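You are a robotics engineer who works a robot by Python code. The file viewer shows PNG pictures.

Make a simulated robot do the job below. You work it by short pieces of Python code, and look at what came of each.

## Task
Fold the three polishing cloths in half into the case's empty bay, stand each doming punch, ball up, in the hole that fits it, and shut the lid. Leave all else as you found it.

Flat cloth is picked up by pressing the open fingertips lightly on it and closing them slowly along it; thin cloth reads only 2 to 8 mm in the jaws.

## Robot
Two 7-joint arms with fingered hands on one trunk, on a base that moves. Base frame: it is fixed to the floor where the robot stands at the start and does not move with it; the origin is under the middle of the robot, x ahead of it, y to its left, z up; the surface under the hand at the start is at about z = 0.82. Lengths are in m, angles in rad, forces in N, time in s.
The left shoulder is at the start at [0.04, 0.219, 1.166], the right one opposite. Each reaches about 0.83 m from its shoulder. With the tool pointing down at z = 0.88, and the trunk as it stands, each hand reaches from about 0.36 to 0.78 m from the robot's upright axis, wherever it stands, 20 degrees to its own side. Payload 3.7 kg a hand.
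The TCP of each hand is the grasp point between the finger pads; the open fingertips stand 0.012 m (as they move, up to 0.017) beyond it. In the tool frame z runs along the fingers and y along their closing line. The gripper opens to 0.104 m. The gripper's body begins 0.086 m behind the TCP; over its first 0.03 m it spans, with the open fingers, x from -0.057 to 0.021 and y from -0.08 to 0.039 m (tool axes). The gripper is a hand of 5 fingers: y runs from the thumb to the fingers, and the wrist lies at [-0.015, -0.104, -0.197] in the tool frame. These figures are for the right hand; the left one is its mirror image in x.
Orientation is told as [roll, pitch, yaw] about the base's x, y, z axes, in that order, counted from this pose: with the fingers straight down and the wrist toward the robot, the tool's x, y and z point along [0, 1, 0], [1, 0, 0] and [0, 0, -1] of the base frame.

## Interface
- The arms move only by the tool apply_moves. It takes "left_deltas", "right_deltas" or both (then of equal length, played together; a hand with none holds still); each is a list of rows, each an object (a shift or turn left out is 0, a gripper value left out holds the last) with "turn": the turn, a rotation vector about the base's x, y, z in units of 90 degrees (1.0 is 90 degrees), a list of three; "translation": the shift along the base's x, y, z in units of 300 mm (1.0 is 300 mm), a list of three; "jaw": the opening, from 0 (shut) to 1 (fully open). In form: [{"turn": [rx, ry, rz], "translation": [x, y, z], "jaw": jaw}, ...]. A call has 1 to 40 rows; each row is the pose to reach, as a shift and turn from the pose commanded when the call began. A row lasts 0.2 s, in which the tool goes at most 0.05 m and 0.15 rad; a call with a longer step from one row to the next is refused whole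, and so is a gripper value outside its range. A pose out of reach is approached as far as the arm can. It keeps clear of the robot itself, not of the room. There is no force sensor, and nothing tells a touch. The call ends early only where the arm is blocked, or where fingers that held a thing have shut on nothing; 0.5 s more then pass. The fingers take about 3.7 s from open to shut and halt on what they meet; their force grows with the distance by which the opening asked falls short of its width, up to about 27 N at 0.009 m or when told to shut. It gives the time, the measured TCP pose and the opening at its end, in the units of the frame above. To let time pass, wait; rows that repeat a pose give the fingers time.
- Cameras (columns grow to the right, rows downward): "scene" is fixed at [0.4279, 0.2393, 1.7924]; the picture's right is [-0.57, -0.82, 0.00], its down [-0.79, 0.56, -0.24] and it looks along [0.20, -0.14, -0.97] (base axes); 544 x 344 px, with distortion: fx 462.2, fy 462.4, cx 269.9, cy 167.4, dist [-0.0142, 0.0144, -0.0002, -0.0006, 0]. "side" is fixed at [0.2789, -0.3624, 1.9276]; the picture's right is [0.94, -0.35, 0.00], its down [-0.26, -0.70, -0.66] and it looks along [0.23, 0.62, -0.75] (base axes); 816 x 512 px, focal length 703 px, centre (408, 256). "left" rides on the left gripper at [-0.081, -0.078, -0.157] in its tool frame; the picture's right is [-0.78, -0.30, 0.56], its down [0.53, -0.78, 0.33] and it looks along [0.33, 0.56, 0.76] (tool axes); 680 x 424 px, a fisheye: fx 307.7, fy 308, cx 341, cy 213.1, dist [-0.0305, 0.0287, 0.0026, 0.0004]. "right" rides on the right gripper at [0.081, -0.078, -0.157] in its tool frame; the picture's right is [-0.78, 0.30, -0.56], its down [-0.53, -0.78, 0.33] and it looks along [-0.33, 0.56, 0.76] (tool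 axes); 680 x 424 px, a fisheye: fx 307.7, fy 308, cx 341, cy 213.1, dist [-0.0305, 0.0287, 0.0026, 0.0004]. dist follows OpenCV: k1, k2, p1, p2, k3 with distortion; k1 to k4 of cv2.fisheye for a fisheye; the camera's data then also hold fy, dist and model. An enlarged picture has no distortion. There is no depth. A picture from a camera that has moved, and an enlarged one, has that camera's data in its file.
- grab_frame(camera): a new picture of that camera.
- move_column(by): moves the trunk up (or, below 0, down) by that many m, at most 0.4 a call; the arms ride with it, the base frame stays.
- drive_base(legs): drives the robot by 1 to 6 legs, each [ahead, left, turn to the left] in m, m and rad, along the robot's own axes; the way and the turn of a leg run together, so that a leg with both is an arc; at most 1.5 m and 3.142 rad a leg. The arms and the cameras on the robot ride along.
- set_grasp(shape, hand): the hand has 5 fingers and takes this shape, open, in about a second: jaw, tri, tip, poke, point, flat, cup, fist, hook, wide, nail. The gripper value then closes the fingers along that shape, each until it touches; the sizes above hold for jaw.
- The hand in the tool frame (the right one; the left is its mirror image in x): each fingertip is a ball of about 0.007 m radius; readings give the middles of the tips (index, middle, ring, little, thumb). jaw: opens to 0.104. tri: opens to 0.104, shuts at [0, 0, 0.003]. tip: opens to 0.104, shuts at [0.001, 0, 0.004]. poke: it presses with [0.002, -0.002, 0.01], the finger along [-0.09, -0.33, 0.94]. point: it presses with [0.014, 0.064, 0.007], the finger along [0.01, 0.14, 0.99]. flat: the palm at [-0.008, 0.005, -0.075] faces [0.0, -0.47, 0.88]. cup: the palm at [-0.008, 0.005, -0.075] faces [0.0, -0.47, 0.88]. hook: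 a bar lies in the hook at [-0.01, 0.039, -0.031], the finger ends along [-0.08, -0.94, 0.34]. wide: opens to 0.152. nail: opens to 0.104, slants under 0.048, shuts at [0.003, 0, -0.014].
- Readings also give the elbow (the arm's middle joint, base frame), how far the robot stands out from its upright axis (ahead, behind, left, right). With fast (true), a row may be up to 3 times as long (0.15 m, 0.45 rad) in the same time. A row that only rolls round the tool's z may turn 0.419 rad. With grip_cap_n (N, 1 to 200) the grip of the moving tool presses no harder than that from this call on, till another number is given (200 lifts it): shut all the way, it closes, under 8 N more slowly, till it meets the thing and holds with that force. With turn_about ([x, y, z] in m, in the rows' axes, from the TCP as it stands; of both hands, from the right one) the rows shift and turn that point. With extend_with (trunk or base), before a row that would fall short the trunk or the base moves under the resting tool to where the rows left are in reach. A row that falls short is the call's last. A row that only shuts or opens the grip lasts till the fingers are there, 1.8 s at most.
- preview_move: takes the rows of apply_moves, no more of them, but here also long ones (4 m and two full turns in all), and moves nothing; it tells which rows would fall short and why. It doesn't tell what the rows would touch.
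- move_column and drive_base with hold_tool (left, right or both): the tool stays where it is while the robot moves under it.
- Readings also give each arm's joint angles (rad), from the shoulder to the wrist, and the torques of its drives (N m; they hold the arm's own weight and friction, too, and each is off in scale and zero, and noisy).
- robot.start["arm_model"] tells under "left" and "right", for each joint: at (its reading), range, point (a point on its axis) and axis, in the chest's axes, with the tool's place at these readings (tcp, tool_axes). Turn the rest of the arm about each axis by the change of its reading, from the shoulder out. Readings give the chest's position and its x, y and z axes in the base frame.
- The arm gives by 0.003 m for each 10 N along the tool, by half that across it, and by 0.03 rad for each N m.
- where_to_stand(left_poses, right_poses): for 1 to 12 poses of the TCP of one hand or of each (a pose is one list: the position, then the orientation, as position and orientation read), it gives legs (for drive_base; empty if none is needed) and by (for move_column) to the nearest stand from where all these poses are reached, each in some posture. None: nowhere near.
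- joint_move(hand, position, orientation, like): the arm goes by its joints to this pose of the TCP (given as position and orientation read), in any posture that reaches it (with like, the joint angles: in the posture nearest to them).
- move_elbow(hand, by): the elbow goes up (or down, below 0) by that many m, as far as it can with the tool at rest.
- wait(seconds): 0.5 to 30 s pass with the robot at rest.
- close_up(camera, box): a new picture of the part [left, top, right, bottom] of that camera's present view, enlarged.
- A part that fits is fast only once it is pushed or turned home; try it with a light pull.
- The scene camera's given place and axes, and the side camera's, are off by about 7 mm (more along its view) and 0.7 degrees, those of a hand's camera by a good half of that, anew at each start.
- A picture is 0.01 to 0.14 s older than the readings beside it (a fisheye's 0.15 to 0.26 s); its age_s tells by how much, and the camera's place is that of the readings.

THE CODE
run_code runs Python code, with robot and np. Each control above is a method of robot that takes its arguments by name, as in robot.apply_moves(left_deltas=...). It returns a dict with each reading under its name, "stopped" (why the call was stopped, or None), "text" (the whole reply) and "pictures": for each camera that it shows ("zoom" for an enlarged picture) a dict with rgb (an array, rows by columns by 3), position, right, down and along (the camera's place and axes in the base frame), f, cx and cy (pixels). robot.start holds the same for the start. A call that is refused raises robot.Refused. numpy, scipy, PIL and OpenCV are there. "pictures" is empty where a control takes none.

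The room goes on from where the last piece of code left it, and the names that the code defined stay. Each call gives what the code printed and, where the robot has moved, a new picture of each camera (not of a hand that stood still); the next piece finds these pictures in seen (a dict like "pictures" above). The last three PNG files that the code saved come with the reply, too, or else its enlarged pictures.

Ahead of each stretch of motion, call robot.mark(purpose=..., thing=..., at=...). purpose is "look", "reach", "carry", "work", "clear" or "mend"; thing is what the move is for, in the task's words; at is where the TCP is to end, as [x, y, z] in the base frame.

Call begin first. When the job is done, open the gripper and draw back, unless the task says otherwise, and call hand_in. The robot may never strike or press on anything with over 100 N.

Request:
begin()

```text
The code runs in /workdir/runs/start0.
time: 0.0
left_position: [0.353, 0.3924, 1.0811]
left_orientation: [-0.007, 0.0, 0.007]
left_opening: 0.1036
left_shape: jaw
left_fingertips: [[-0.0052, 0.0573, 0.0035], [0.0109, 0.0592, 0.0036], [0.0276, 0.0606, 0.0003], [0.043, 0.0568, -0.0194], [0.0001, -0.0591, 0.0018]]
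left_joint angles: [0.799, 1.934, -0.524, 2.244, 1.649, -1.072, 0.539]
left_joint torques: [2.61, 6.76, 7.18, -2.1, -0.45, 0.75, 0.02]
left_elbow: [-0.0221, 0.5189, 1.2501]
right_position: [0.4251, -0.0061, 1.089]
right_orientation: [0.002, 0.005, 0.007]
right_opening: 0.1036
right_shape: jaw
right_fingertips: [[0.0061, 0.058, 0.0036], [-0.0114, 0.0589, 0.0043], [-0.028, 0.0589, 0.0006], [-0.0432, 0.0577, -0.0191], [-0.0005, -0.0583, 0.002]]
right_joint angles: [1.834, 0.368, -1.417, 2.005, -1.888, 1.717, -1.56]
right_joint torques: [15.74, 2.05, 5.79, -1.71, -1.2, -0.26, -0.01]
right_elbow: [0.3321, -0.3149, 1.2468]
trunk travel left (down, up): [-0.403, 0.069]
robot x, y, heading: [0.0002, 0.0002, -0.002]
stands out: [0.5, 0.34, 0.6, 0.38]
chest position: [0.0011, 0.002, 1.1652]
chest axes: [[1.0, 0.0, -0.001], [0.0, 1.0, -0.0017], [0.001, 0.0017, 1.0]]
at 0 s; pictures: scene, right, left, side
```

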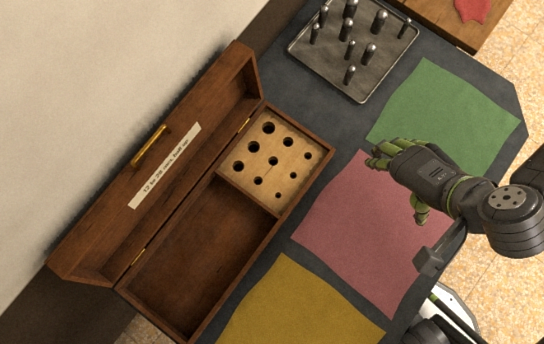

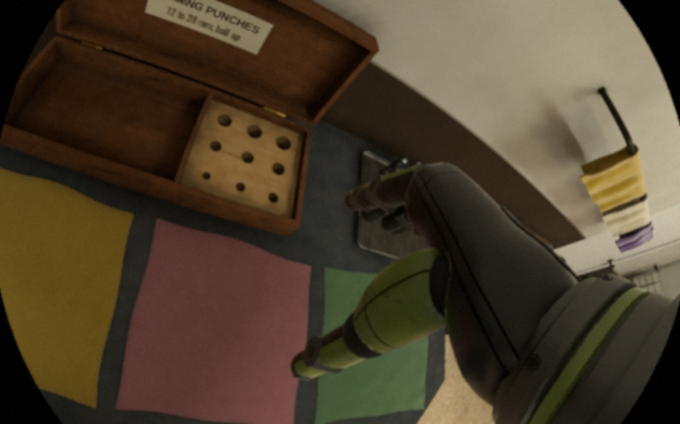

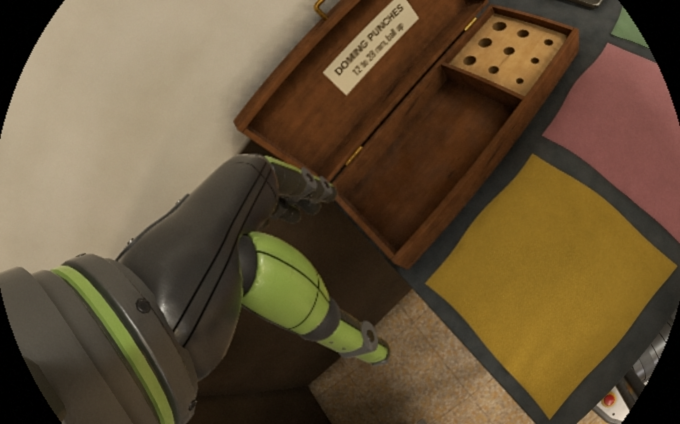

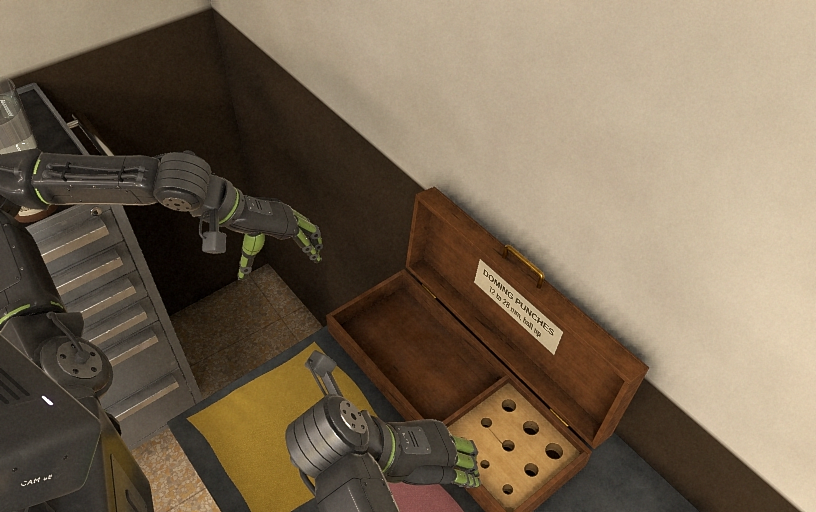

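```python
import json, cv2
from PIL import Image
print(robot.start.keys())
for k,v in robot.start['pictures'].items():
    print(k,{a:(b if a!='rgb' else b.shape) for a,b in v.items()})
print(robot.start['arm_model'])
Z={}
r=robot.close_up(camera='scene',box=[270,0,440,110]); Z['tray']=r['pictures']['zoom']
print({a:(b if a!='rgb' else b.shape) for a,b in Z['tray'].items()})
r=robot.close_up(camera='scene',box=[200,95,350,225]); Z['holes']=r['pictures']['zoom']
r=robot.close_up(camera='side',box=[430,360,610,512]); Z['holes_side']=r['pictures']['zoom']
```

```text
dict_keys(['stopped', 'text', 'time', 'left_position', 'left_orientation', 'left_opening', 'left_shape', 'left_fingertips', 'left_joint angles', 'left_joint torques', 'left_elbow', 'right_position', 'right_orientation', 'right_opening', 'right_shape', 'right_fingertips', 'right_joint angles', 'right_joint torques', 'right_elbow', 'trunk travel left (down, up)', 'robot x, y, heading', 'stands out', 'chest position', 'chest axes', 'pictures', 'arm_model'])
scene {'position': array([0.4279, 0.2393, 1.7924]), 'right': array([-0.5744, -0.8185,  0.    ]), 'down': array([-0.7949,  0.5578, -0.2387]), 'along': array([ 0.1954, -0.1371, -0.9711]), 'f': 462.2, 'cx': 269.9, 'cy': 167.4, 'fy': 462.4, 'dist': array([-0.0142,  0.0144, -0.0002, -0.0006,  0.    ]), 'model': 'radial', 'age_s': 0.129, 'rgb': (344, 544, 3)}
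right {'position': array([0.3481, 0.0747, 1.2456]), 'right': array([ 0.3048, -0.7749,  0.5537]), 'down': array([-0.7743, -0.5402, -0.3297]), 'along': array([ 0.5546, -0.3283, -0.7646]), 'f': 307.7, 'cx': 341.0, 'cy': 213.1, 'fy': 308.0, 'dist': array([-0.0305,  0.0287,  0.0026,  0.0004]), 'model': 'fisheye', 'age_s': 0.202, 'rgb': (424, 680, 3)}
left {'position': array([0.2758, 0.3102, 1.2389]), 'right': array([-0.2895, -0.7829, -0.5506]), 'down': array([-0.7809,  0.5259, -0.3372]), 'along': array([ 0.5537,  0.3323, -0.7636]), 'f': 307.7, 'cx': 341.0, 'cy': 213.1, 'fy': 308.0, 'dist': array([-0.0305,  0.0287,  0.0026,  0.0004]), 'model': 'fisheye', 'age_s': 0.16, 'rgb': (424, 680, 3)}
side {'position': array([ 0.2789, -0.3624,  1.9276]), 'right': array([ 0.9358, -0.3525,  0.    ]), 'down': array([-0.2645, -0.7022, -0.661 ]), 'along': array([ 0.233 ,  0.6186, -0.7504]), 'f': 703.4, 'cx': 408.0, 'cy': 256.0, 'age_s': 0.135, 'rgb': (512, 816, 3)}
{'left': {'at': [0.79866, 1.93435, -0.5243, 2.24484, 1.64864, -1.07216, 0.53931], 'range': [[-1.15192, 2.96706], [-0.40143, 2.56563], [-2.56563, 2.56563], [0.03491, 2.51327], [-2.86234, 2.86234], [-2.00713, 2.00713], [-3.00197, 3.00197]], 'point': [[0.0388, 0.1487, 0.0009], [0.0388, 0.2172, 0.001], [0.0146, 0.3061, 0.0247], [-0.0233, 0.5171, 0.086], [0.0681, 0.4923, 0.1006], [0.2458, 0.4038, 0.1155], [0.279, 0.4038, 0.0716]], 'axis': [[0.0, -1.0, -0.0017], [0.6969, -0.0012, 0.7172], [0.2551, -0.9342, -0.2494], [0.2313, 0.3094, -0.9224], [-0.8927, 0.4443, -0.0749], [-0.4035, -0.8623, -0.3061], [-0.6031, -0.0009, 0.7977]], 'slides': [False, False, False, False, False, False, False], 'tcp': [0.3507, 0.3887, -0.0815], 'tool_axes': [[-0.0072, 1.0, -0.0043], [1.0, 0.0072, 0.0016], [0.0016, -0.0043, -1.0]]}, 'right': {'at': [1.83347, 0.36826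, -1.41773, 2.00451, -1.88792, 1.7181, -1.56032], 'range': [[-1.15192, 2.96706], [-0.40143, 2.56563], [-2.56563, 2.56563], [0.03491, 2.51327], [-2.86234, 2.86234], [-2.00713, 2.00713], [-3.00197, 3.00197]], 'point': [[0.0388, -0.1526, 0.0004], [0.0388, -0.2211, 0.0003], [0.1245, -0.2554, 0.0233], [0.3306, -0.317, 0.082], [0.3398, -0.2232, 0.0995], [0.3193, -0.0265, 0.1228], [0.3523, -0.0261, 0.0787]], 'axis': [[0.0, -1.0, -0.0017], [0.2607, 0.0016, -0.9654], [0.9007, -0.3604, 0.2426], [-0.3106, -0.1439, 0.9396], [-0.103, 0.9878, 0.1172], [-0.8009, -0.0125, -0.5987], [0.5986, 0.0089, -0.801]], 'slides': [False, False, False, False, False, False, False], 'tcp': [0.4229, -0.0096, -0.0748], 'tool_axes': [[-0.007, 1.0, 0.0059], [1.0, 0.007, -0.004], [-0.004, 0.0059, -1.0]]}}
{'position': array([0.4279, 0.2393, 1.7924]), 'right': array([-0.5744, -0.8185,  0.    ]), 'down': array([-0.7949,  0.5578, -0.2387]), 'along': array([ 0.1954, -0.1371, -0.9711]), 'f': 1446.1, 'cx': 4.7, 'cy': 525.0, 'age_s': 0.129, 'rgb': (346, 544, 3)}
at 0 s; pictures: 002_zoom.png, 003_zoom.png, 004_zoom.png
```

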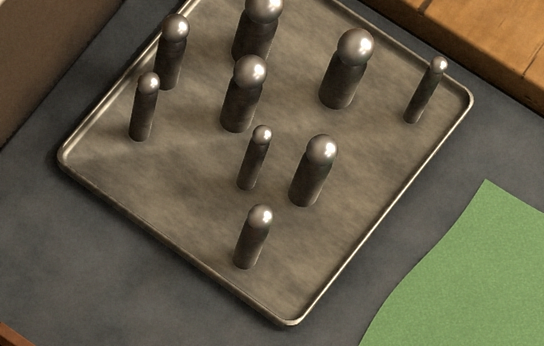

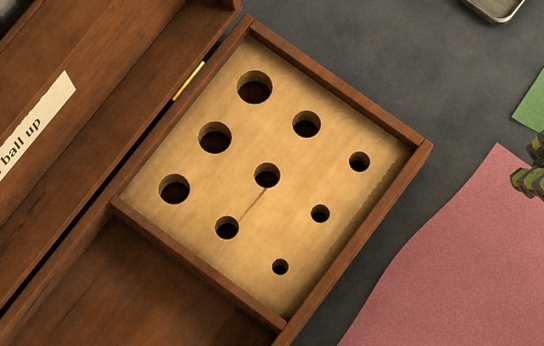

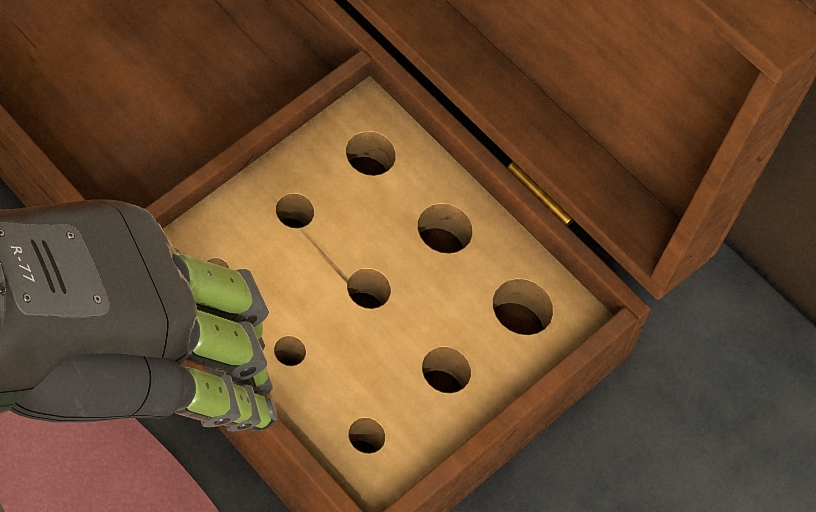

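```python
P0=robot.start['pictures']
def axes(c): return np.array([c['right'],c['down'],c['along']],float)
def ray(c,u,v):
    fx=c['f']; fy=c.get('fy',fx)
    K=np.array([[fx,0,c['cx']],[0,fy,c['cy']],[0,0,1.]])
    pt=np.array([[[u,v]]],float)
    m=c.get('model')
    if m=='fisheye':
        xd=(u-c['cx'])/fx; yd=(v-c['cy'])/fy; td=np.hypot(xd,yd); k=c['dist']; t=td
        for i in range(30):
            f=t*(1+k[0]*t**2+k[1]*t**4+k[2]*t**6+k[3]*t**8)-td
            df=1+3*k[0]*t**2+5*k[1]*t**4+7*k[2]*t**6+9*k[3]*t**8
            t-=f/df
        s=np.sin(t)/td if td>1e-9 else 1
        d=np.array([xd*s,yd*s,np.cos(t)])
    elif m=='radial':
        x,y=cv2.undistortPoints(pt,K,np.array(c['dist'],float))[0,0]; d=np.array([x,y,1.])
    else:
        d=np.array([(u-c['cx'])/fx,(v-c['cy'])/fy,1.])
    d=axes(c).T@d
    return d/np.linalg.norm(d)
def proj(c,p):
    q=axes(c)@(np.array(p,float)-c['position']); fx=c['f']; fy=c.get('fy',fx); m=c.get('model')
    if m=='fisheye':
        r=np.hypot(q[0],q[1]); t=np.arctan2(r,q[2]); k=c['dist']
        td=t*(1+k[0]*t**2+k[1]*t**4+k[2]*t**6+k[3]*t**8)
        return np.array([c['cx']+fx*td*q[0]/r,c['cy']+fy*td*q[1]/r])
    x,y=q[0]/q[2],q[1]/q[2]
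    if m=='radial':
        k1,k2,p1,p2,k3=c['dist']; r2=x*x+y*y; s=1+k1*r2+k2*r2*r2+k3*r2**3
        x,y=x*s+2*p1*x*y+p2*(r2+2*x*x), y*s+p1*(r2+2*y*y)+2*p2*x*y
    return np.array([c['cx']+fx*x,c['cy']+fy*y])
def onz(c,u,v,z):
    d=ray(c,u,v); return c['position']+d*(z-c['position'][2])/d[2]
def tri(obs):
    A=np.zeros((3,3)); b=np.zeros(3)
    for c,u,v in obs:
        d=ray(c,u,v); M=np.eye(3)-np.outer(d,d); A+=M; b+=M@c['position']
    p=np.linalg.solve(A,b)
    err=[np.linalg.norm(np.cross(p-c['position'],ray(c,u,v))) for c,u,v in obs]
    return p,np.round(err,4)
def zoom(cam,box):
    return robot.close_up(camera=cam,box=[int(b) for b in box])['pictures']['zoom']
def save(c,name,s=1,box=None):
    im=c['rgb'] if isinstance(c,dict) else c
    if box is not None: im=im[box[1]:box[3],box[0]:box[2]]
    if s!=1: im=cv2.resize(im,None,fx=s,fy=s,interpolation=cv2.INTER_CUBIC)
    Image.fromarray(im).save(name)
np.set_printoptions(precision=4,suppress=True,linewidth=150)
hs=[(254.5,87),(214.5,137),(174,189),(306,124),(266.5,175),(227,227.5),(359,161.5),(320,213.5),(280,267)]
hd=[(522.5,306),(444.5,228),(370.5,153),(446.5,369.5),(368.5,288),(294.5,210),(366.5,435.5),(289.5,351),None]
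for a,b in zip(hs,hd):
    if b: print(tri([(Z['holes'],*a),(Z['holes_side'],*b)]))
save(P0['scene'],'a.png',2)
save(P0['right'],'b.png',2)
save(P0['side'],'c.png',2,[300,150,700,512])
```

```text
(array([0.6984, 0.0532, 0.822 ]), array([0.0003, 0.0003]))
(array([0.6816, 0.105 , 0.8224]), array([0.0004, 0.0004]))
(array([0.6646, 0.157 , 0.8231]), array([0., 0.]))
(array([0.6477, 0.0368, 0.8217]), array([0.0004, 0.0004]))
(array([0.6306, 0.0887, 0.8228]), array([0.0005, 0.0005]))
(array([0.613 , 0.1401, 0.825 ]), array([0.0001, 0.0001]))
(array([0.5963, 0.0202, 0.8224]), array([0.0007, 0.0007]))
(array([0.5792, 0.0719, 0.8236]), array([0.0005, 0.0005]))
at 0 s; pictures: a.png, b.png, c.png
```

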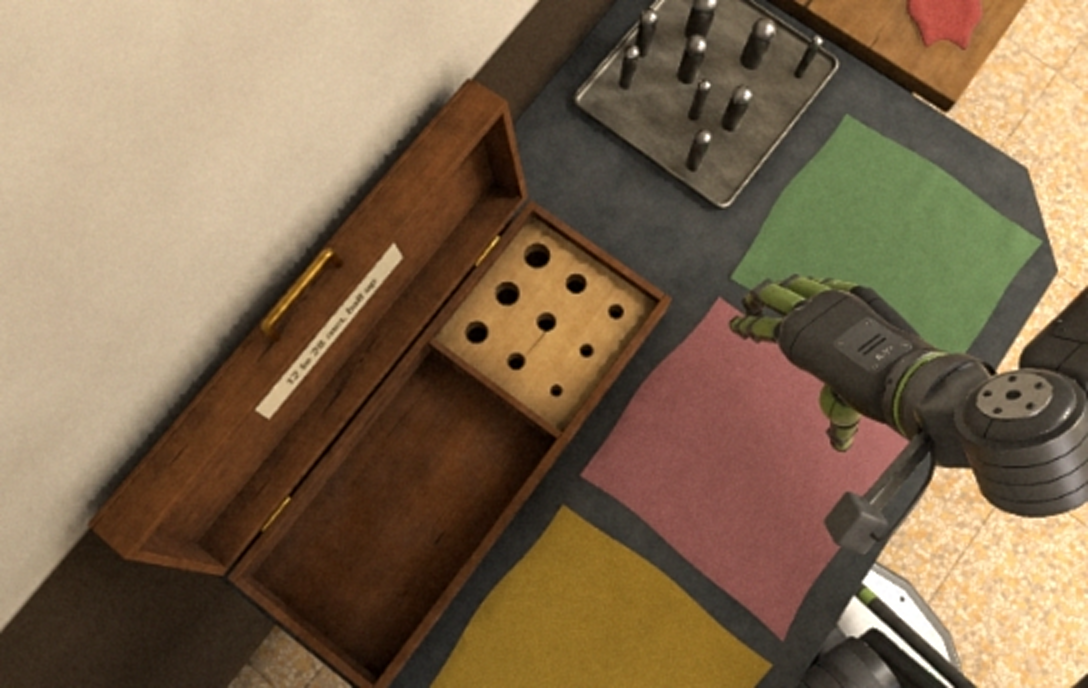

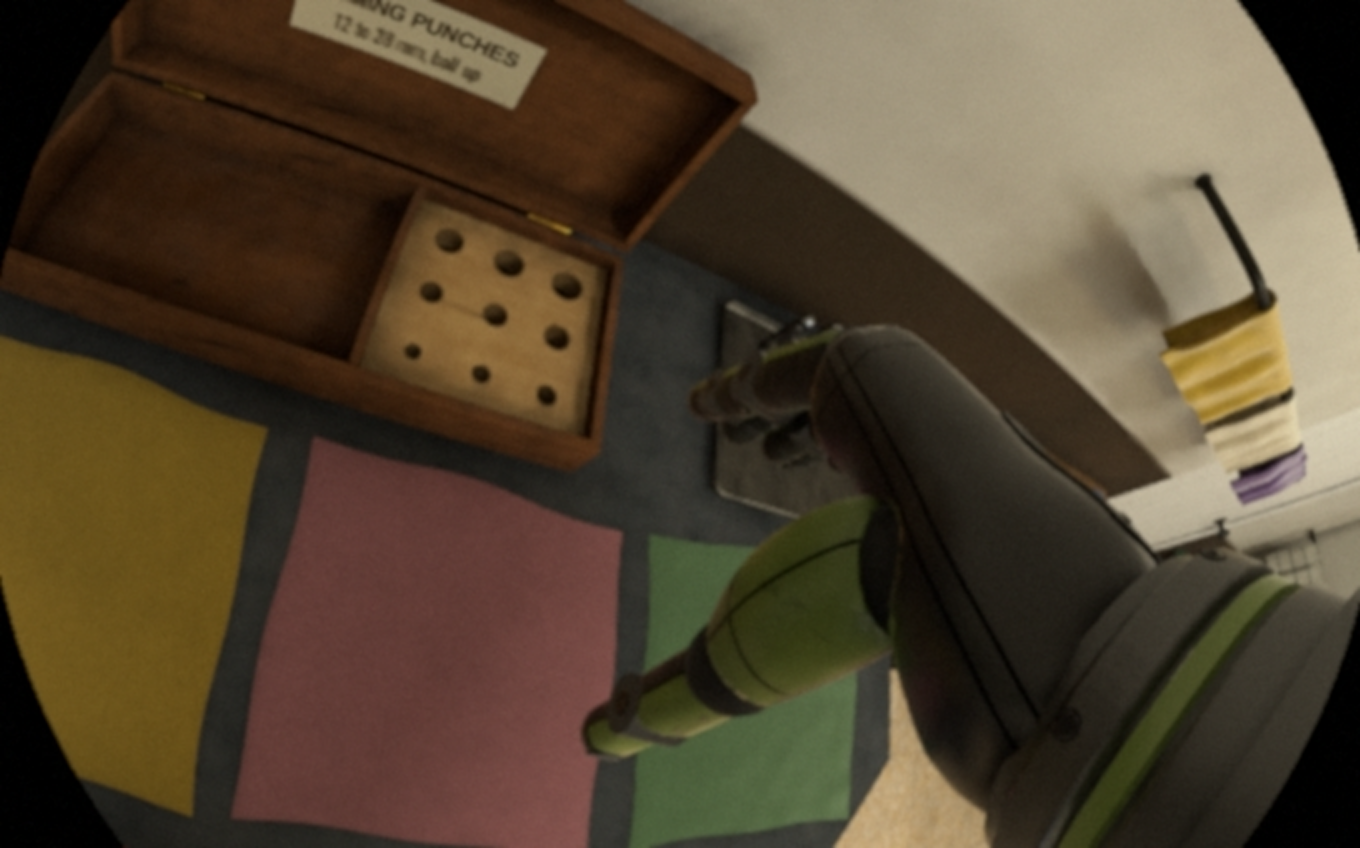

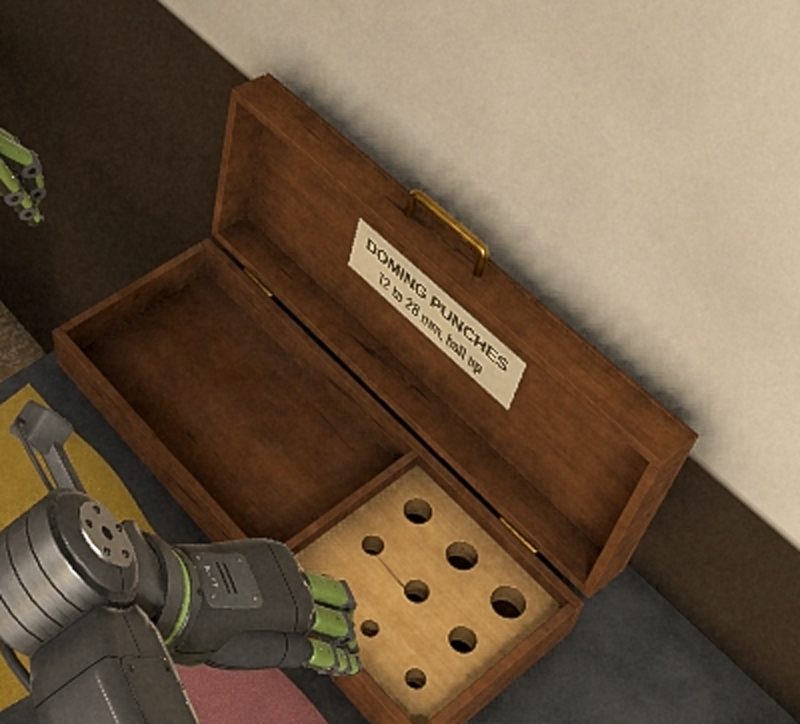

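```python
Z['holes_r']=zoom('right',[170,80,330,240])
Z['holes_l']=zoom('left',[430,0,600,120])
Z['bay_s']=zoom('scene',[40,150,290,344])
```

```text
at 0 s; pictures: 005_zoom.png, 006_zoom.png, 007_zoom.png
```

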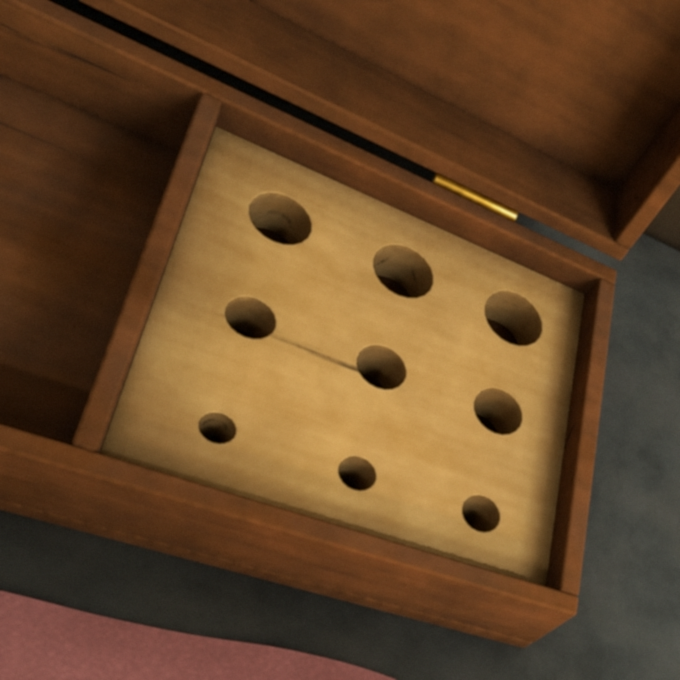

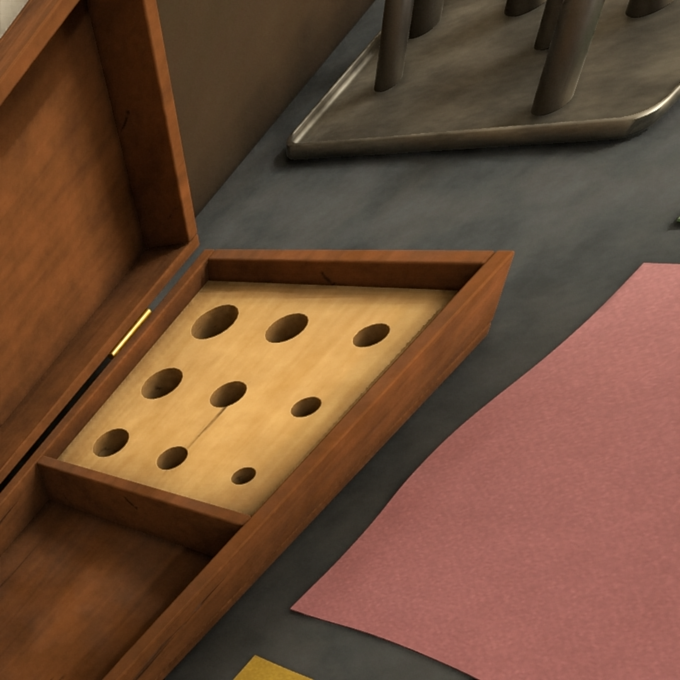

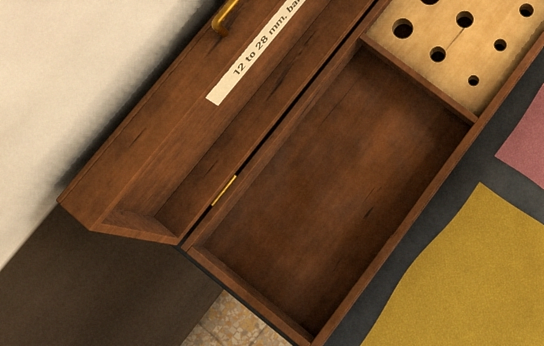

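```python
hr=[(513,318),(403,271),(280,218),(498,411),(381,367),(250,317.5),(481,513.5),(357,473),(217,428)]
hl=[(214.5,321.5),(162,383.5),(111,442.5),(286.5,328),(228,394.5),(172.5,458),(371,335),(306,407),(243.5,475.5)]
for i in range(9):
    print(i,tri([(Z['holes_r'],*hr[i]),(Z['holes_l'],*hl[i])]), tri([(Z['holes_r'],*hr[i]),(Z['holes_l'],*hl[i]),(Z['holes'],*hs[i])]+([(Z['holes_side'],*hd[i])] if hd[i] else [])))
S=P0['scene'];R_=P0['right'];L_=P0['left'];D=P0['side']
print('pink far-left',tri([(S,290.5,237.5),(R_,157.5,218.5),(L_,543,135.5)]))
print('pink far-right',tri([(S,360,148.5),(R_,311,266),(L_,608,43)]))
print('yellow far-right',tri([(S,281.5,252.5),(R_,133.5,214),(L_,532,153.5)]))
print('yellow near-right',tri([(S,385.5,332.5),(R_,96,408),(L_,676,266)]))
print('yellow near-left',tri([(D,187,418),(L_,550,419)]))
print('yellow far-left',tri([(D,314.5,342),(L_,426,284)]))
```

```text
0 (array([0.6805, 0.0525, 0.8686]), array([0.0087, 0.0087])) (array([0.6902, 0.0497, 0.8543]), array([0.0064, 0.0125, 0.0094, 0.0086]))
1 (array([0.6645, 0.1012, 0.8682]), array([0.008, 0.008])) (array([0.6738, 0.1   , 0.8542]), array([0.006 , 0.0116, 0.0092, 0.0083]))
2 (array([0.648 , 0.1501, 0.869 ]), array([0.0074, 0.0074])) (array([0.6571, 0.1504, 0.8551]), array([0.0057, 0.0111, 0.0093, 0.008 ]))
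3 (array([0.6321, 0.0372, 0.8695]), array([0.0087, 0.0087])) (array([0.641 , 0.0336, 0.8543]), array([0.0064, 0.0126, 0.0097, 0.0088]))
4 (array([0.6161, 0.086 , 0.8693]), array([0.0082, 0.0082])) (array([0.6244, 0.0841, 0.8546]), array([0.0063, 0.012 , 0.0093, 0.0084]))
5 (array([0.5995, 0.1346, 0.87  ]), array([0.0076, 0.0076])) (array([0.6073, 0.1343, 0.8557]), array([0.006 , 0.0111, 0.0089, 0.0079]))
6 (array([0.5833, 0.0222, 0.8714]), array([0.0089, 0.0089])) (array([0.5913, 0.0176, 0.8549]), array([0.0067, 0.013 , 0.0096, 0.009 ]))
7 (array([0.5676, 0.0707, 0.871 ]), array([0.0083, 0.0083])) (array([0.5747, 0.068 , 0.8553]), array([0.0063, 0.0123, 0.0092, 0.0087]))
8 (array([0.5515, 0.1192, 0.8713]), array([0.008, 0.008])) (array([0.5544, 0.1222, 0.8678]), array([0.01  , 0.0074, 0.007 ]))
pink far-left (array([0.4726, 0.1481, 0.8395]), array([0.0073, 0.0093, 0.0066]))
pink far-right (array([ 0.5386, -0.0807,  0.8423]), array([0.0056, 0.0115, 0.0072]))
yellow far-right (array([0.459 , 0.1802, 0.8383]), array([0.0075, 0.0098, 0.0073]))
yellow near-right (array([0.2208, 0.1052, 0.8483]), array([0.0067, 0.0094, 0.0077]))
yellow near-left (array([0.1378, 0.3292, 0.8216]), array([0.0087, 0.0087]))
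yellow far-left (array([0.3835, 0.4011, 0.8369]), array([0.005, 0.005]))
at 0 s; pictures: none, as the robot has not moved
```

```python
def zat(cam,p,half,cur=None):
    c=(cur or P0)[cam]; u,v=proj(c,p); H,W=c['rgb'].shape[:2]
    if not(0<=u<W and 0<=v<H): return None
    l=int(np.clip(u-half,0,W-2*half)); t=int(np.clip(v-half,0,H-2*half))
    return zoom(cam,[l,t,l+2*half,t+2*half])
Z['case_s1']=zoom('scene',[30,180,230,344])
Z['case_d1']=zoom('side',[310,170,530,400])
Z['case_l1']=zoom('left',[290,100,480,300])
```

```text
at 0 s; pictures: 008_zoom.png, 009_zoom.png, 010_zoom.png
```

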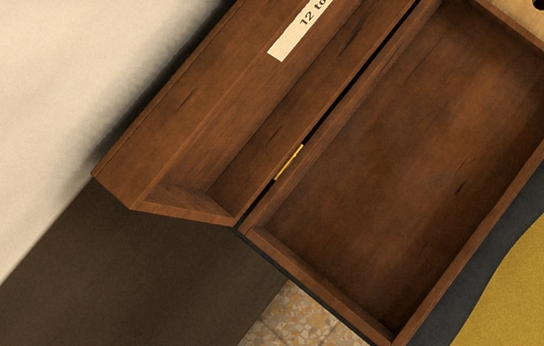

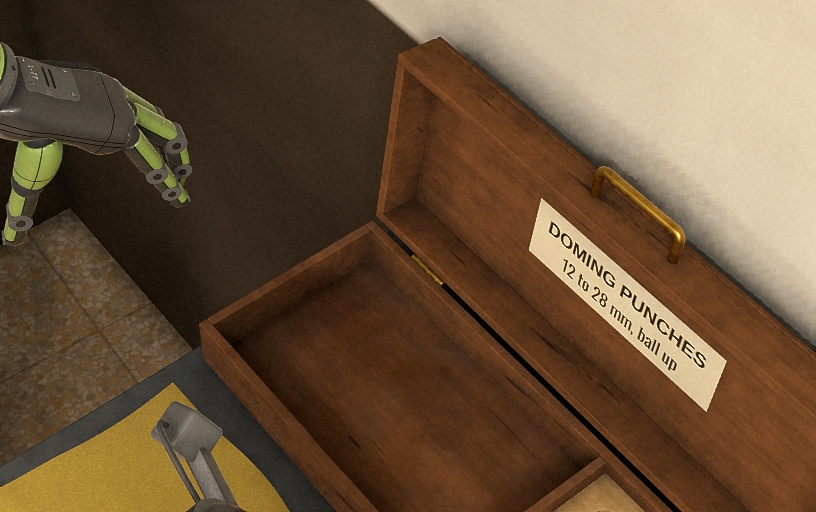

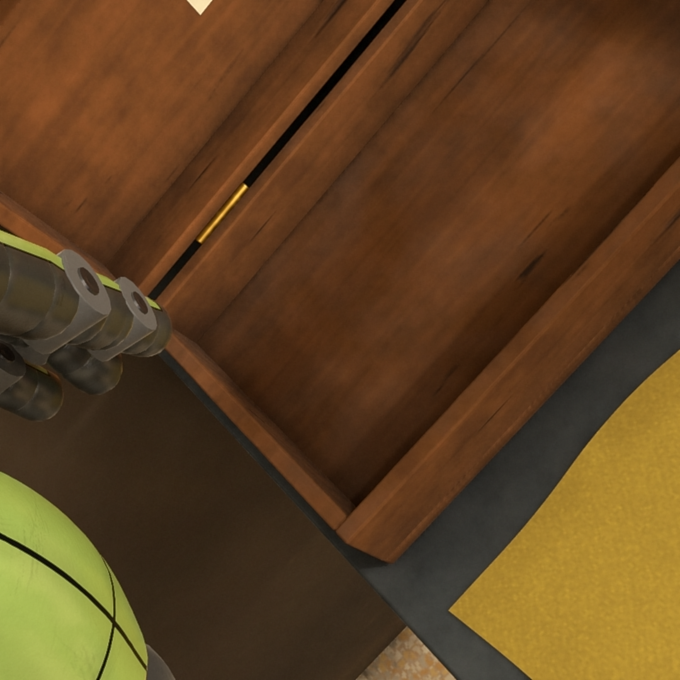

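```python
Z['case_s2']=zoom('scene',[110,25,350,200])
Z['case_d2']=zoom('side',[470,220,670,480])
Z['case_l2']=zoom('left',[210,0,440,200])
```

```text
at 0 s; pictures: 011_zoom.png, 012_zoom.png, 013_zoom.png
```

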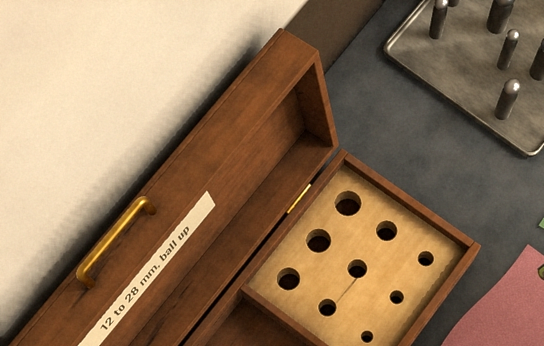

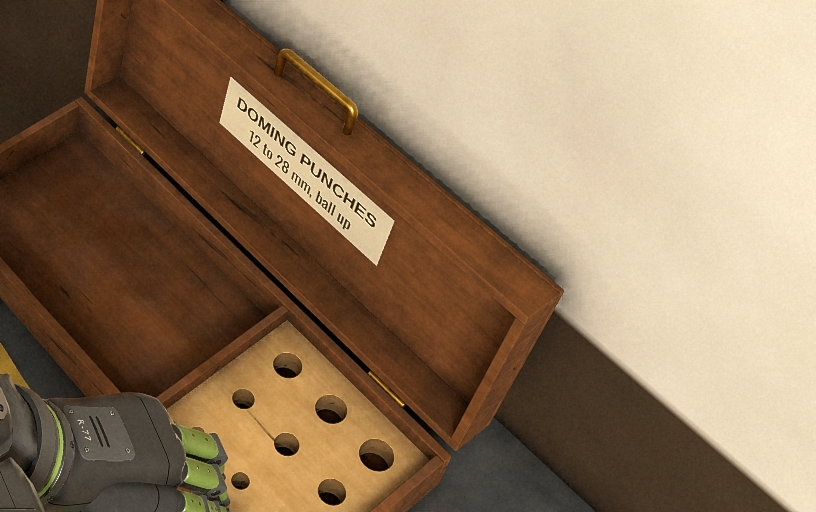

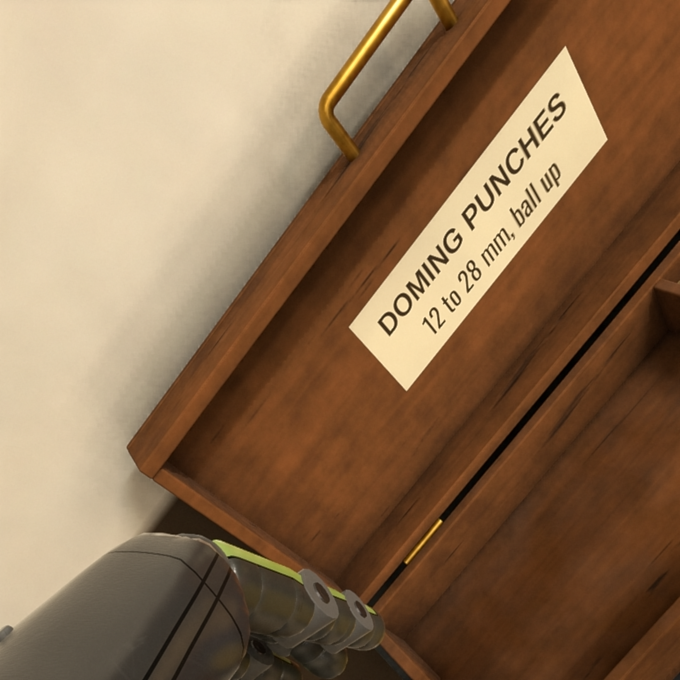

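```python
Z['case_r2']=zoom('right',[120,0,400,200])
Z['rh_s']=zoom('scene',[340,120,470,240])
Z['lh_d']=zoom('side',[220,195,340,290])
```

```text
at 0 s; pictures: 014_zoom.png, 015_zoom.png, 016_zoom.png
```

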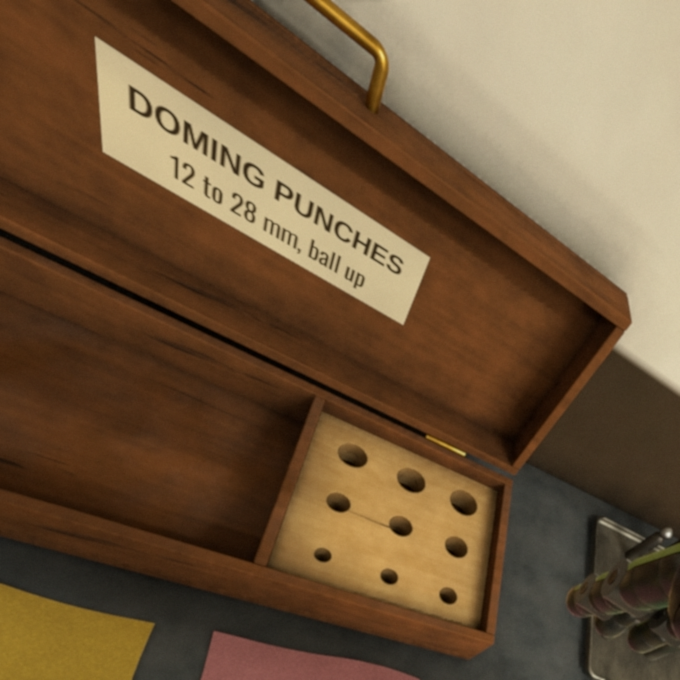

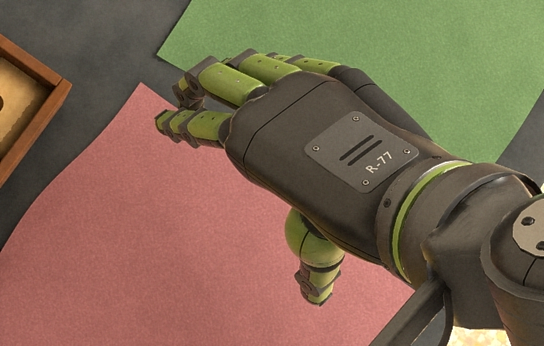

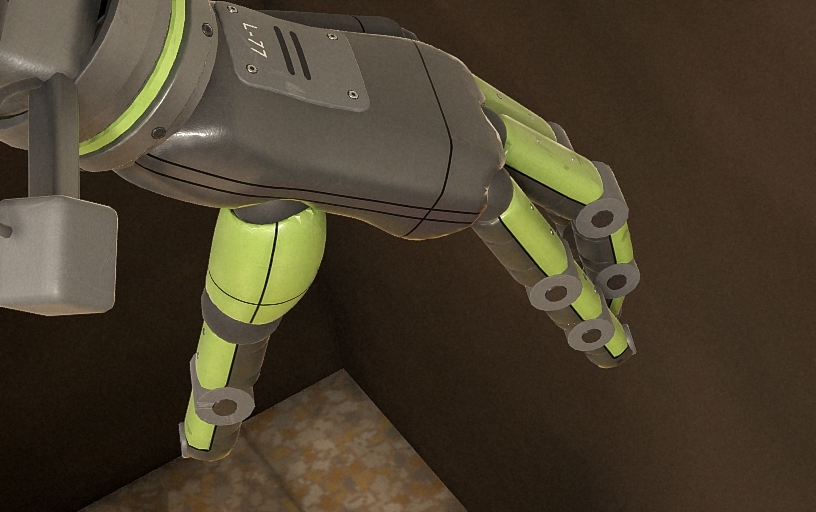

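```python
def toolR(o):
    from scipy.spatial.transform import Rotation as Rot
    return Rot.from_euler('xyz',o).as_matrix()@np.array([[0,1,0],[1,0,0],[0,0,-1.]]).T
def tips(rd,h):
    R=toolR(rd[h+'_orientation']); return np.array(rd[h+'_position'])+np.array(rd[h+'_fingertips'])@R.T
def overlay(c,pts,name,rad=None,s=1):
    im=c['rgb'].copy()
    if s!=1: im=cv2.resize(im,None,fx=s,fy=s,interpolation=cv2.INTER_CUBIC)
    for i,p in enumerate(pts):
        u,v=(proj(c,p)+0.5)*s-0.5
        if abs(u)>5000 or abs(v)>5000: continue
        cv2.drawMarker(im,(int(round(u)),int(round(v))),(255,0,0),cv2.MARKER_CROSS,7,1)
        if rad: cv2.circle(im,(int(round(u)),int(round(v))),int(s*c['f']*rad/np.linalg.norm(np.array(p)-c['position'])),(0,255,255),1)
    Image.fromarray(im).save(name)
Z['rt']=zoom('right',[250,160,470,400]); Z['lt']=zoom('left',[240,150,430,390])
overlay(Z['rt'],tips(robot.start,'right'),'a.png',0.007)
overlay(Z['lt'],tips(robot.start,'left'),'b.png',0.007)
overlay(Z['rh_s'],tips(robot.start,'right'),'c.png',0.007,2)
```

```text
at 0 s; pictures: a.png, b.png, c.png
```

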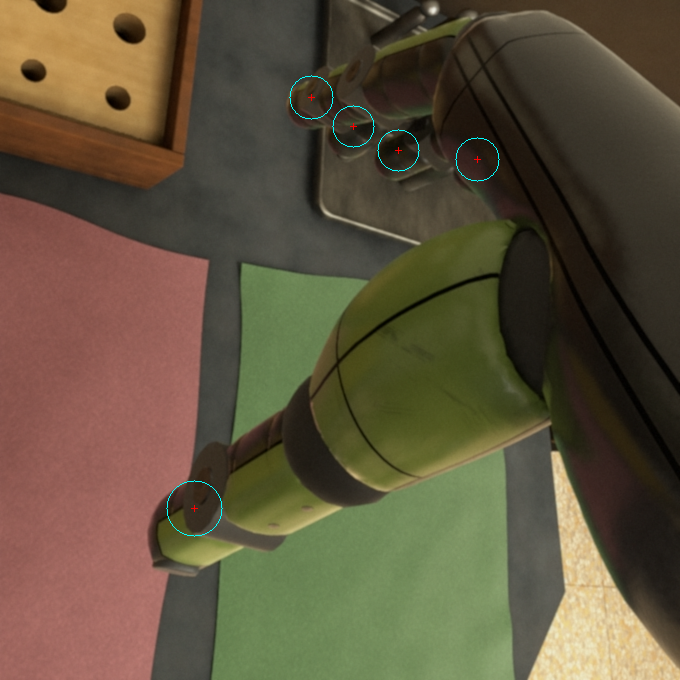

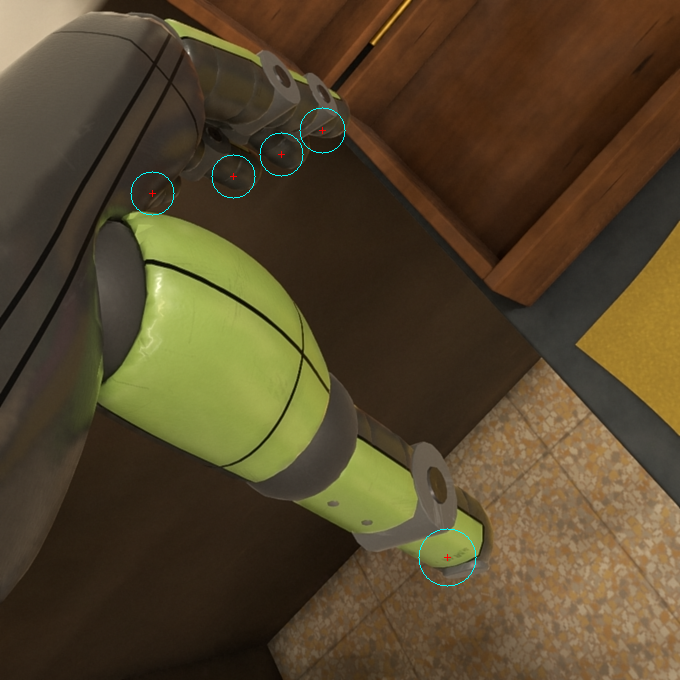

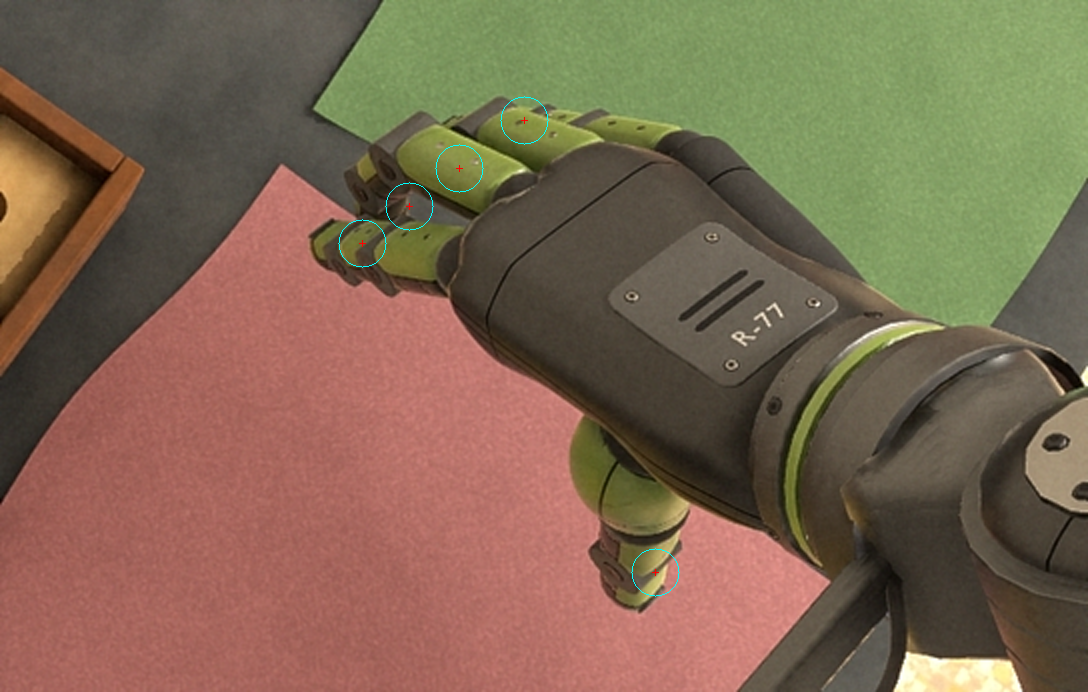

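```python
from scipy.spatial.transform import Rotation as Rot
from scipy.optimize import least_squares
POSE={}   # id -> (hand, p, R)
OBS=[]    # (cam, poseid, name, origin, dir, sigma)
def addpose(pid,rd,h): POSE[pid]=(h,np.array(rd[h+'_position']),toolR(rd[h+'_orientation']),np.array(rd[h+'_joint angles']),np.array(rd[h+'_fingertips']))
addpose('r0',robot.start,'right'); addpose('l0',robot.start,'left')
def ob(cam,c,name,u,v,pid=None,sig=1.0):
    d=ray(c,u,v); OBS.append((cam,pid,name,np.array(c['position']),d,max(sig/c['f'],0.0004)))
for i in range(9):
    ob('scene',Z['holes'],f'h{i}',*hs[i]); ob('right',Z['holes_r'],f'h{i}',*hr[i],'r0'); ob('left',Z['holes_l'],f'h{i}',*hl[i],'l0')
    if hd[i]: ob('side',Z['holes_side'],f'h{i}',*hd[i])
for n,a in dict(lab_tl=(541.5,198),lab_bl=(528.5,250.5),lab_tr=(727,362),lab_br=(706.5,411),c_nl=(199.5,323.5),c_fl=(374,220),lid_il=(398.5,55),lid_ol=(440,37),y_fl=(173,382.5),hl1=(411.5,255),hl2=(443,284.5),hd_l=(595,196),hd_r=(673,261)).items(): ob('side',Z['case_d1'],n,*a,sig=2 if n[0] in 'hlc' and n[:3]!='lab' else 1)
for n,a in dict(lid_ir=(527,317),lid_or=(563.5,290),c_fr=(451,457),hr1=(369.5,372),hr2=(403.5,405.5)).items(): ob('side',Z['case_d2'],n,*a,sig=1.5)
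for n,a in dict(lab_tl=(349,326.5),lab_bl=(407,391),lab_tr=(566,46),lab_br=(607.5,140),lid_ol=(127,447),lid_il=(150,477),hd_l=(353,156),hd_r=(450,24)).items(): ob('left',Z['case_l2'],n,*a,'l0',sig=1 if n[:3]=='lab' else 3)
for n,a in dict(hl1=(199.5,241.5),hl2=(246,185.5),c_nl=(336,532),cb_nl=(390,563),y_fl=(448.5,610.5)).items(): ob('left',Z['case_l1'],n,*a,'l0',sig=2)
for n,a in dict(hr1=(112,356),hr2=(151,310.5),c_nr=(515,251),c_fr=(203,250.5),p_fl=(290.5,609),p_fr=(644,263),y_fr=(254,656)).items(): ob('left',Z['holes_l'],n,*a,'l0',sig=1.5)
for n,a in dict(lab_tl=(94.5,37),lab_bl=(103,152),lab_tr=(430.5,258),lab_br=(402.5,325),p_fl=(214,631.5),y_fr=(154,623.5),hd_r=(373,109),lid_ir=(631,323),lid_or=(626,294)).items(): ob('right',Z['case_r2'],n,*a,'r0',sig=1 if n[:3]=='lab' else 2)
for n,a in dict(hr1=(435,177.5),hr2=(517,216),c_nr=(578,598),cb_nr=(524,647),c_fr=(616,272)).items(): ob('right',Z['holes_r'],n,*a,'r0',sig=2)
for n,a in dict(p_fr=(209,260),g_fl=(242,263)).items(): ob('right',Z['rt'],n,*a,'r0')
for n,a in dict(lab_bl=(282,61.5),hl1=(275,180),hl2=(302.5,145),lid_ol=(91,175),lid_il=(130,210),c_fl=(238,229)).items(): ob('scene',Z['case_s1'],n,*a)
for n,a in dict(lab_br=(215.5,205),lid_or=(282,28),lid_ir=(319,52),c_fr=(343,150),c_nr=(480.5,245),hr1=(287.5,213),hr2=(310.5,184.5),hd_l=(91,284),hd_r=(152,211)).items(): ob('scene',Z['case_s2'],n,*a,sig=1 if n[:2]!='hd' else 2)
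for n,a in dict(p_fr=(140,82),g_fl=(156.5,54.5)).items(): ob('scene',Z['rh_s'],n,*a)
for n,a in dict(p_fl=(495,156),y_fr=(479.5,182)).items(): ob('scene',Z['bay_s'],n,*a)
ob('scene',S,'y_nr',385.5,332.5); ob('right',R_,'y_nr',96,408,'r0'); ob('left',L_,'y_nr',676,266,'l0')
ob('scene',S,'p_nl',391.5,319.5); ob('right',R_,'p_nl',116,409,'r0')
ob('side',D,'y_nl',187,418); ob('left',L_,'y_nl',550,419,'l0')
ob('scene',S,'g_nr',521.5,120.5); ob('right',R_,'g_nr',424,408,'r0')
# fingertips
ob('right',Z['rt'],'tip:r0:4',181,543,'r0',5); ob('right',Z['rt'],'tip:r0:0',310,106,'r0',3); ob('right',Z['rt'],'tip:r0:1',352,137,'r0',3); ob('right',Z['rt'],'tip:r0:2',398,159,'r0',3)
ob('left',Z['lt'],'tip:l0:4',464,545,'l0',5); ob('left',Z['lt'],'tip:l0:0',328,114,'l0',3); ob('left',Z['lt'],'tip:l0:1',283,147,'l0',3); ob('left',Z['lt'],'tip:l0:2',233,169,'l0',3)
ob('scene',Z['rh_s'],'tip:r0:0',166,123.5,None,2.5); ob('scene',Z['rh_s'],'tip:r0:4',315,294,None,2.5)
ob('side',Z['lh_d'],'tip:l0:0',608,347,None,5); ob('side',Z['lh_d'],'tip:l0:4',212,438,None,5)
TABLE=['p_fl','p_fr','y_fl','y_fr','g_fl','y_nr','p_nl','y_nl','g_nr']
def solveBA(extra=None,verbose=True):
    names=sorted({o[2] for o in OBS if not o[2].startswith('tip:')}); pids=sorted(POSE)
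    cams=['scene','side','left','right']
    ni={n:i for i,n in enumerate(names)}; pi={n:i for i,n in enumerate(pids)}
    x0=np.zeros(24+6*len(pids)+3*len(names)+2); o0=24+6*len(pids)
    for n in names:
        A=np.zeros((3,3)); b=np.zeros(3)
        for o in OBS:
            if o[2]==n: M=np.eye(3)-np.outer(o[4],o[4]); A+=M; b+=M@o[3]
        A[2,2]+=1e-4; b[2]+=1e-4*0.84
        x0[o0+3*ni[n]:o0+3*ni[n]+3]=np.linalg.solve(A,b)
    x0[-2:]=[0.82,0.855]
    def res(x,parts=False):
        C=x[:24].reshape(4,6); T=x[24:o0].reshape(-1,6); X=x[o0:-2].reshape(-1,3)
        CR=Rot.from_rotvec(C[:,3:]).as_matrix(); TR=Rot.from_rotvec(T[:,3:]).as_matrix()
        r=[]
        for cam,pid,n,o,d,s in OBS:
            k=cams.index(cam)
            if pid is None: o2=o+C[k,:3]; d2=CR[k]@d
            else:
                _,p,R,_,_=POSE[pid]; j=pi[pid]
                o2=p+T[j,:3]+TR[j]@R@(R.T@(o-p)+C[k,:3]); d2=TR[j]@R@CR[k]@R.T@d
            if n.startswith('tip:'):
                _,q,f=n.split(':'); _,p,R,_,ft=POSE[q]; j=pi[q]; Xp=p+T[j,:3]+TR[j]@R@ft[int(f)]
            else: Xp=X[ni[n]]
            e=Xp-o2; e/=np.linalg.norm(e)
            r.append((e-d2)/s)
        if parts: return r
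        r=list(np.concatenate(r))
        for k in range(4):
            r+=list(C[k,:3]/(0.006 if k<2 else 0.003))+list(C[k,3:]/(0.009 if k<2 else 0.005))
        for j in range(len(pids)): r+=list(T[j,:3]/0.0025)+list(T[j,3:]/0.005)
        for n in TABLE: r.append((X[ni[n]][2]-x[-2])/0.0007)
        for i in range(9): r.append((X[ni[f'h{i}']][2]-x[-1])/0.0002)
        r.append((x[-2]-0.822)/0.008)
        if extra: r+=extra(x,{n:X[ni[n]] for n in names},{n:T[pi[n]] for n in pids})
        return np.array(r)
    s=least_squares(res,x0,loss='soft_l1',f_scale=2,x_scale=0.01)
    x=s.x; C=x[:24].reshape(4,6); T=x[24:o0].reshape(-1,6); X=x[o0:-2].reshape(-1,3)
    cov=np.linalg.inv(s.jac.T@s.jac)
    if verbose:
        print('cost',s.cost,'n',len(OBS),'table,plate',x[-2:],np.sqrt(np.diag(cov))[-2:])
        for k in range(4): print(cams[k],C[k])
        for j in range(len(pids)): print(pids[j],T[j])
        for o,r in zip(OBS,res(x,True)):
            if np.linalg.norm(r)>3: print('bad',o[:3],np.linalg.norm(r).round(1))
    return dict(zip(cams,C)),{n:T[pi[n]] for n in pids},{n:X[ni[n]] for n in names},x[-2:]
CAL,TOFF,PT,ZZ=solveBA()
for n,p in PT.items(): print(n,p)
```

```text
cost 42.52667628384583 n 129 table,plate [0.8225 0.8555] [0.0035 0.0033]
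scene [ 0.0021  0.0002 -0.0006 -0.0112 -0.0002 -0.0056]
side [ 0.003   0.0086 -0.0072 -0.0006 -0.0053  0.0028]
left [ 0.0018 -0.0028 -0.0009  0.005   0.006   0.0053]
right [-0.0004  0.0043  0.0022 -0.0032 -0.0015 -0.0015]
l0 [-0.0032 -0.0009 -0.0002  0.005   0.0012 -0.0022]
r0 [ 0.002  -0.0004  0.0014 -0.002  -0.004  -0.0013]
bad ('left', 'l0', 'c_nr') 3.2
c_fl [0.5919 0.4823 0.8723]
c_fr [0.7405 0.0197 0.8708]
c_nl [0.4215 0.4265 0.8766]
c_nr [ 0.5679 -0.0326  0.8784]
cb_nl [0.4112 0.421  0.842 ]
cb_nr [ 0.5562 -0.0301  0.8427]
g_fl [ 0.5564 -0.1184  0.8225]
g_nr [ 0.3882 -0.4318  0.8225]
h0 [0.6909 0.0476 0.8555]
h1 [0.6747 0.0977 0.8554]
h2 [0.6586 0.148  0.8555]
h3 [0.6418 0.0316 0.8554]
h4 [0.6255 0.0819 0.8554]
h5 [0.6091 0.1321 0.8555]
h6 [0.5923 0.0157 0.8554]
h7 [0.5762 0.0659 0.8555]
h8 [0.5599 0.1162 0.8555]
hd_l [0.7011 0.3041 1.0531]
hd_r [0.726  0.2283 1.0538]
hl1 [0.6092 0.4316 0.8738]
hl2 [0.6224 0.3944 0.8724]
hr1 [0.7143 0.1097 0.873 ]
hr2 [0.726  0.0718 0.8736]
lab_bl [0.6831 0.3613 0.9305]
lab_br [0.7445 0.1721 0.9305]
lab_tl [0.6901 0.3635 0.9901]
lab_tr [0.7517 0.1738 0.9895]
lid_il [0.6181 0.4933 1.0504]
lid_ir [0.7654 0.0281 1.0567]
lid_ol [0.6573 0.5043 1.0505]
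lid_or [0.806  0.0406 1.052 ]
p_fl [0.4773 0.1436 0.8226]
p_fr [ 0.546  -0.0948  0.8224]
p_nl [0.227  0.0743 0.8225]
y_fl [0.3861 0.4116 0.8225]
y_fr [0.4631 0.1759 0.8225]
y_nl [0.138  0.3332 0.8226]
y_nr [0.2152 0.0984 0.8225]
at 0 s; pictures: none, as the robot has not moved
```

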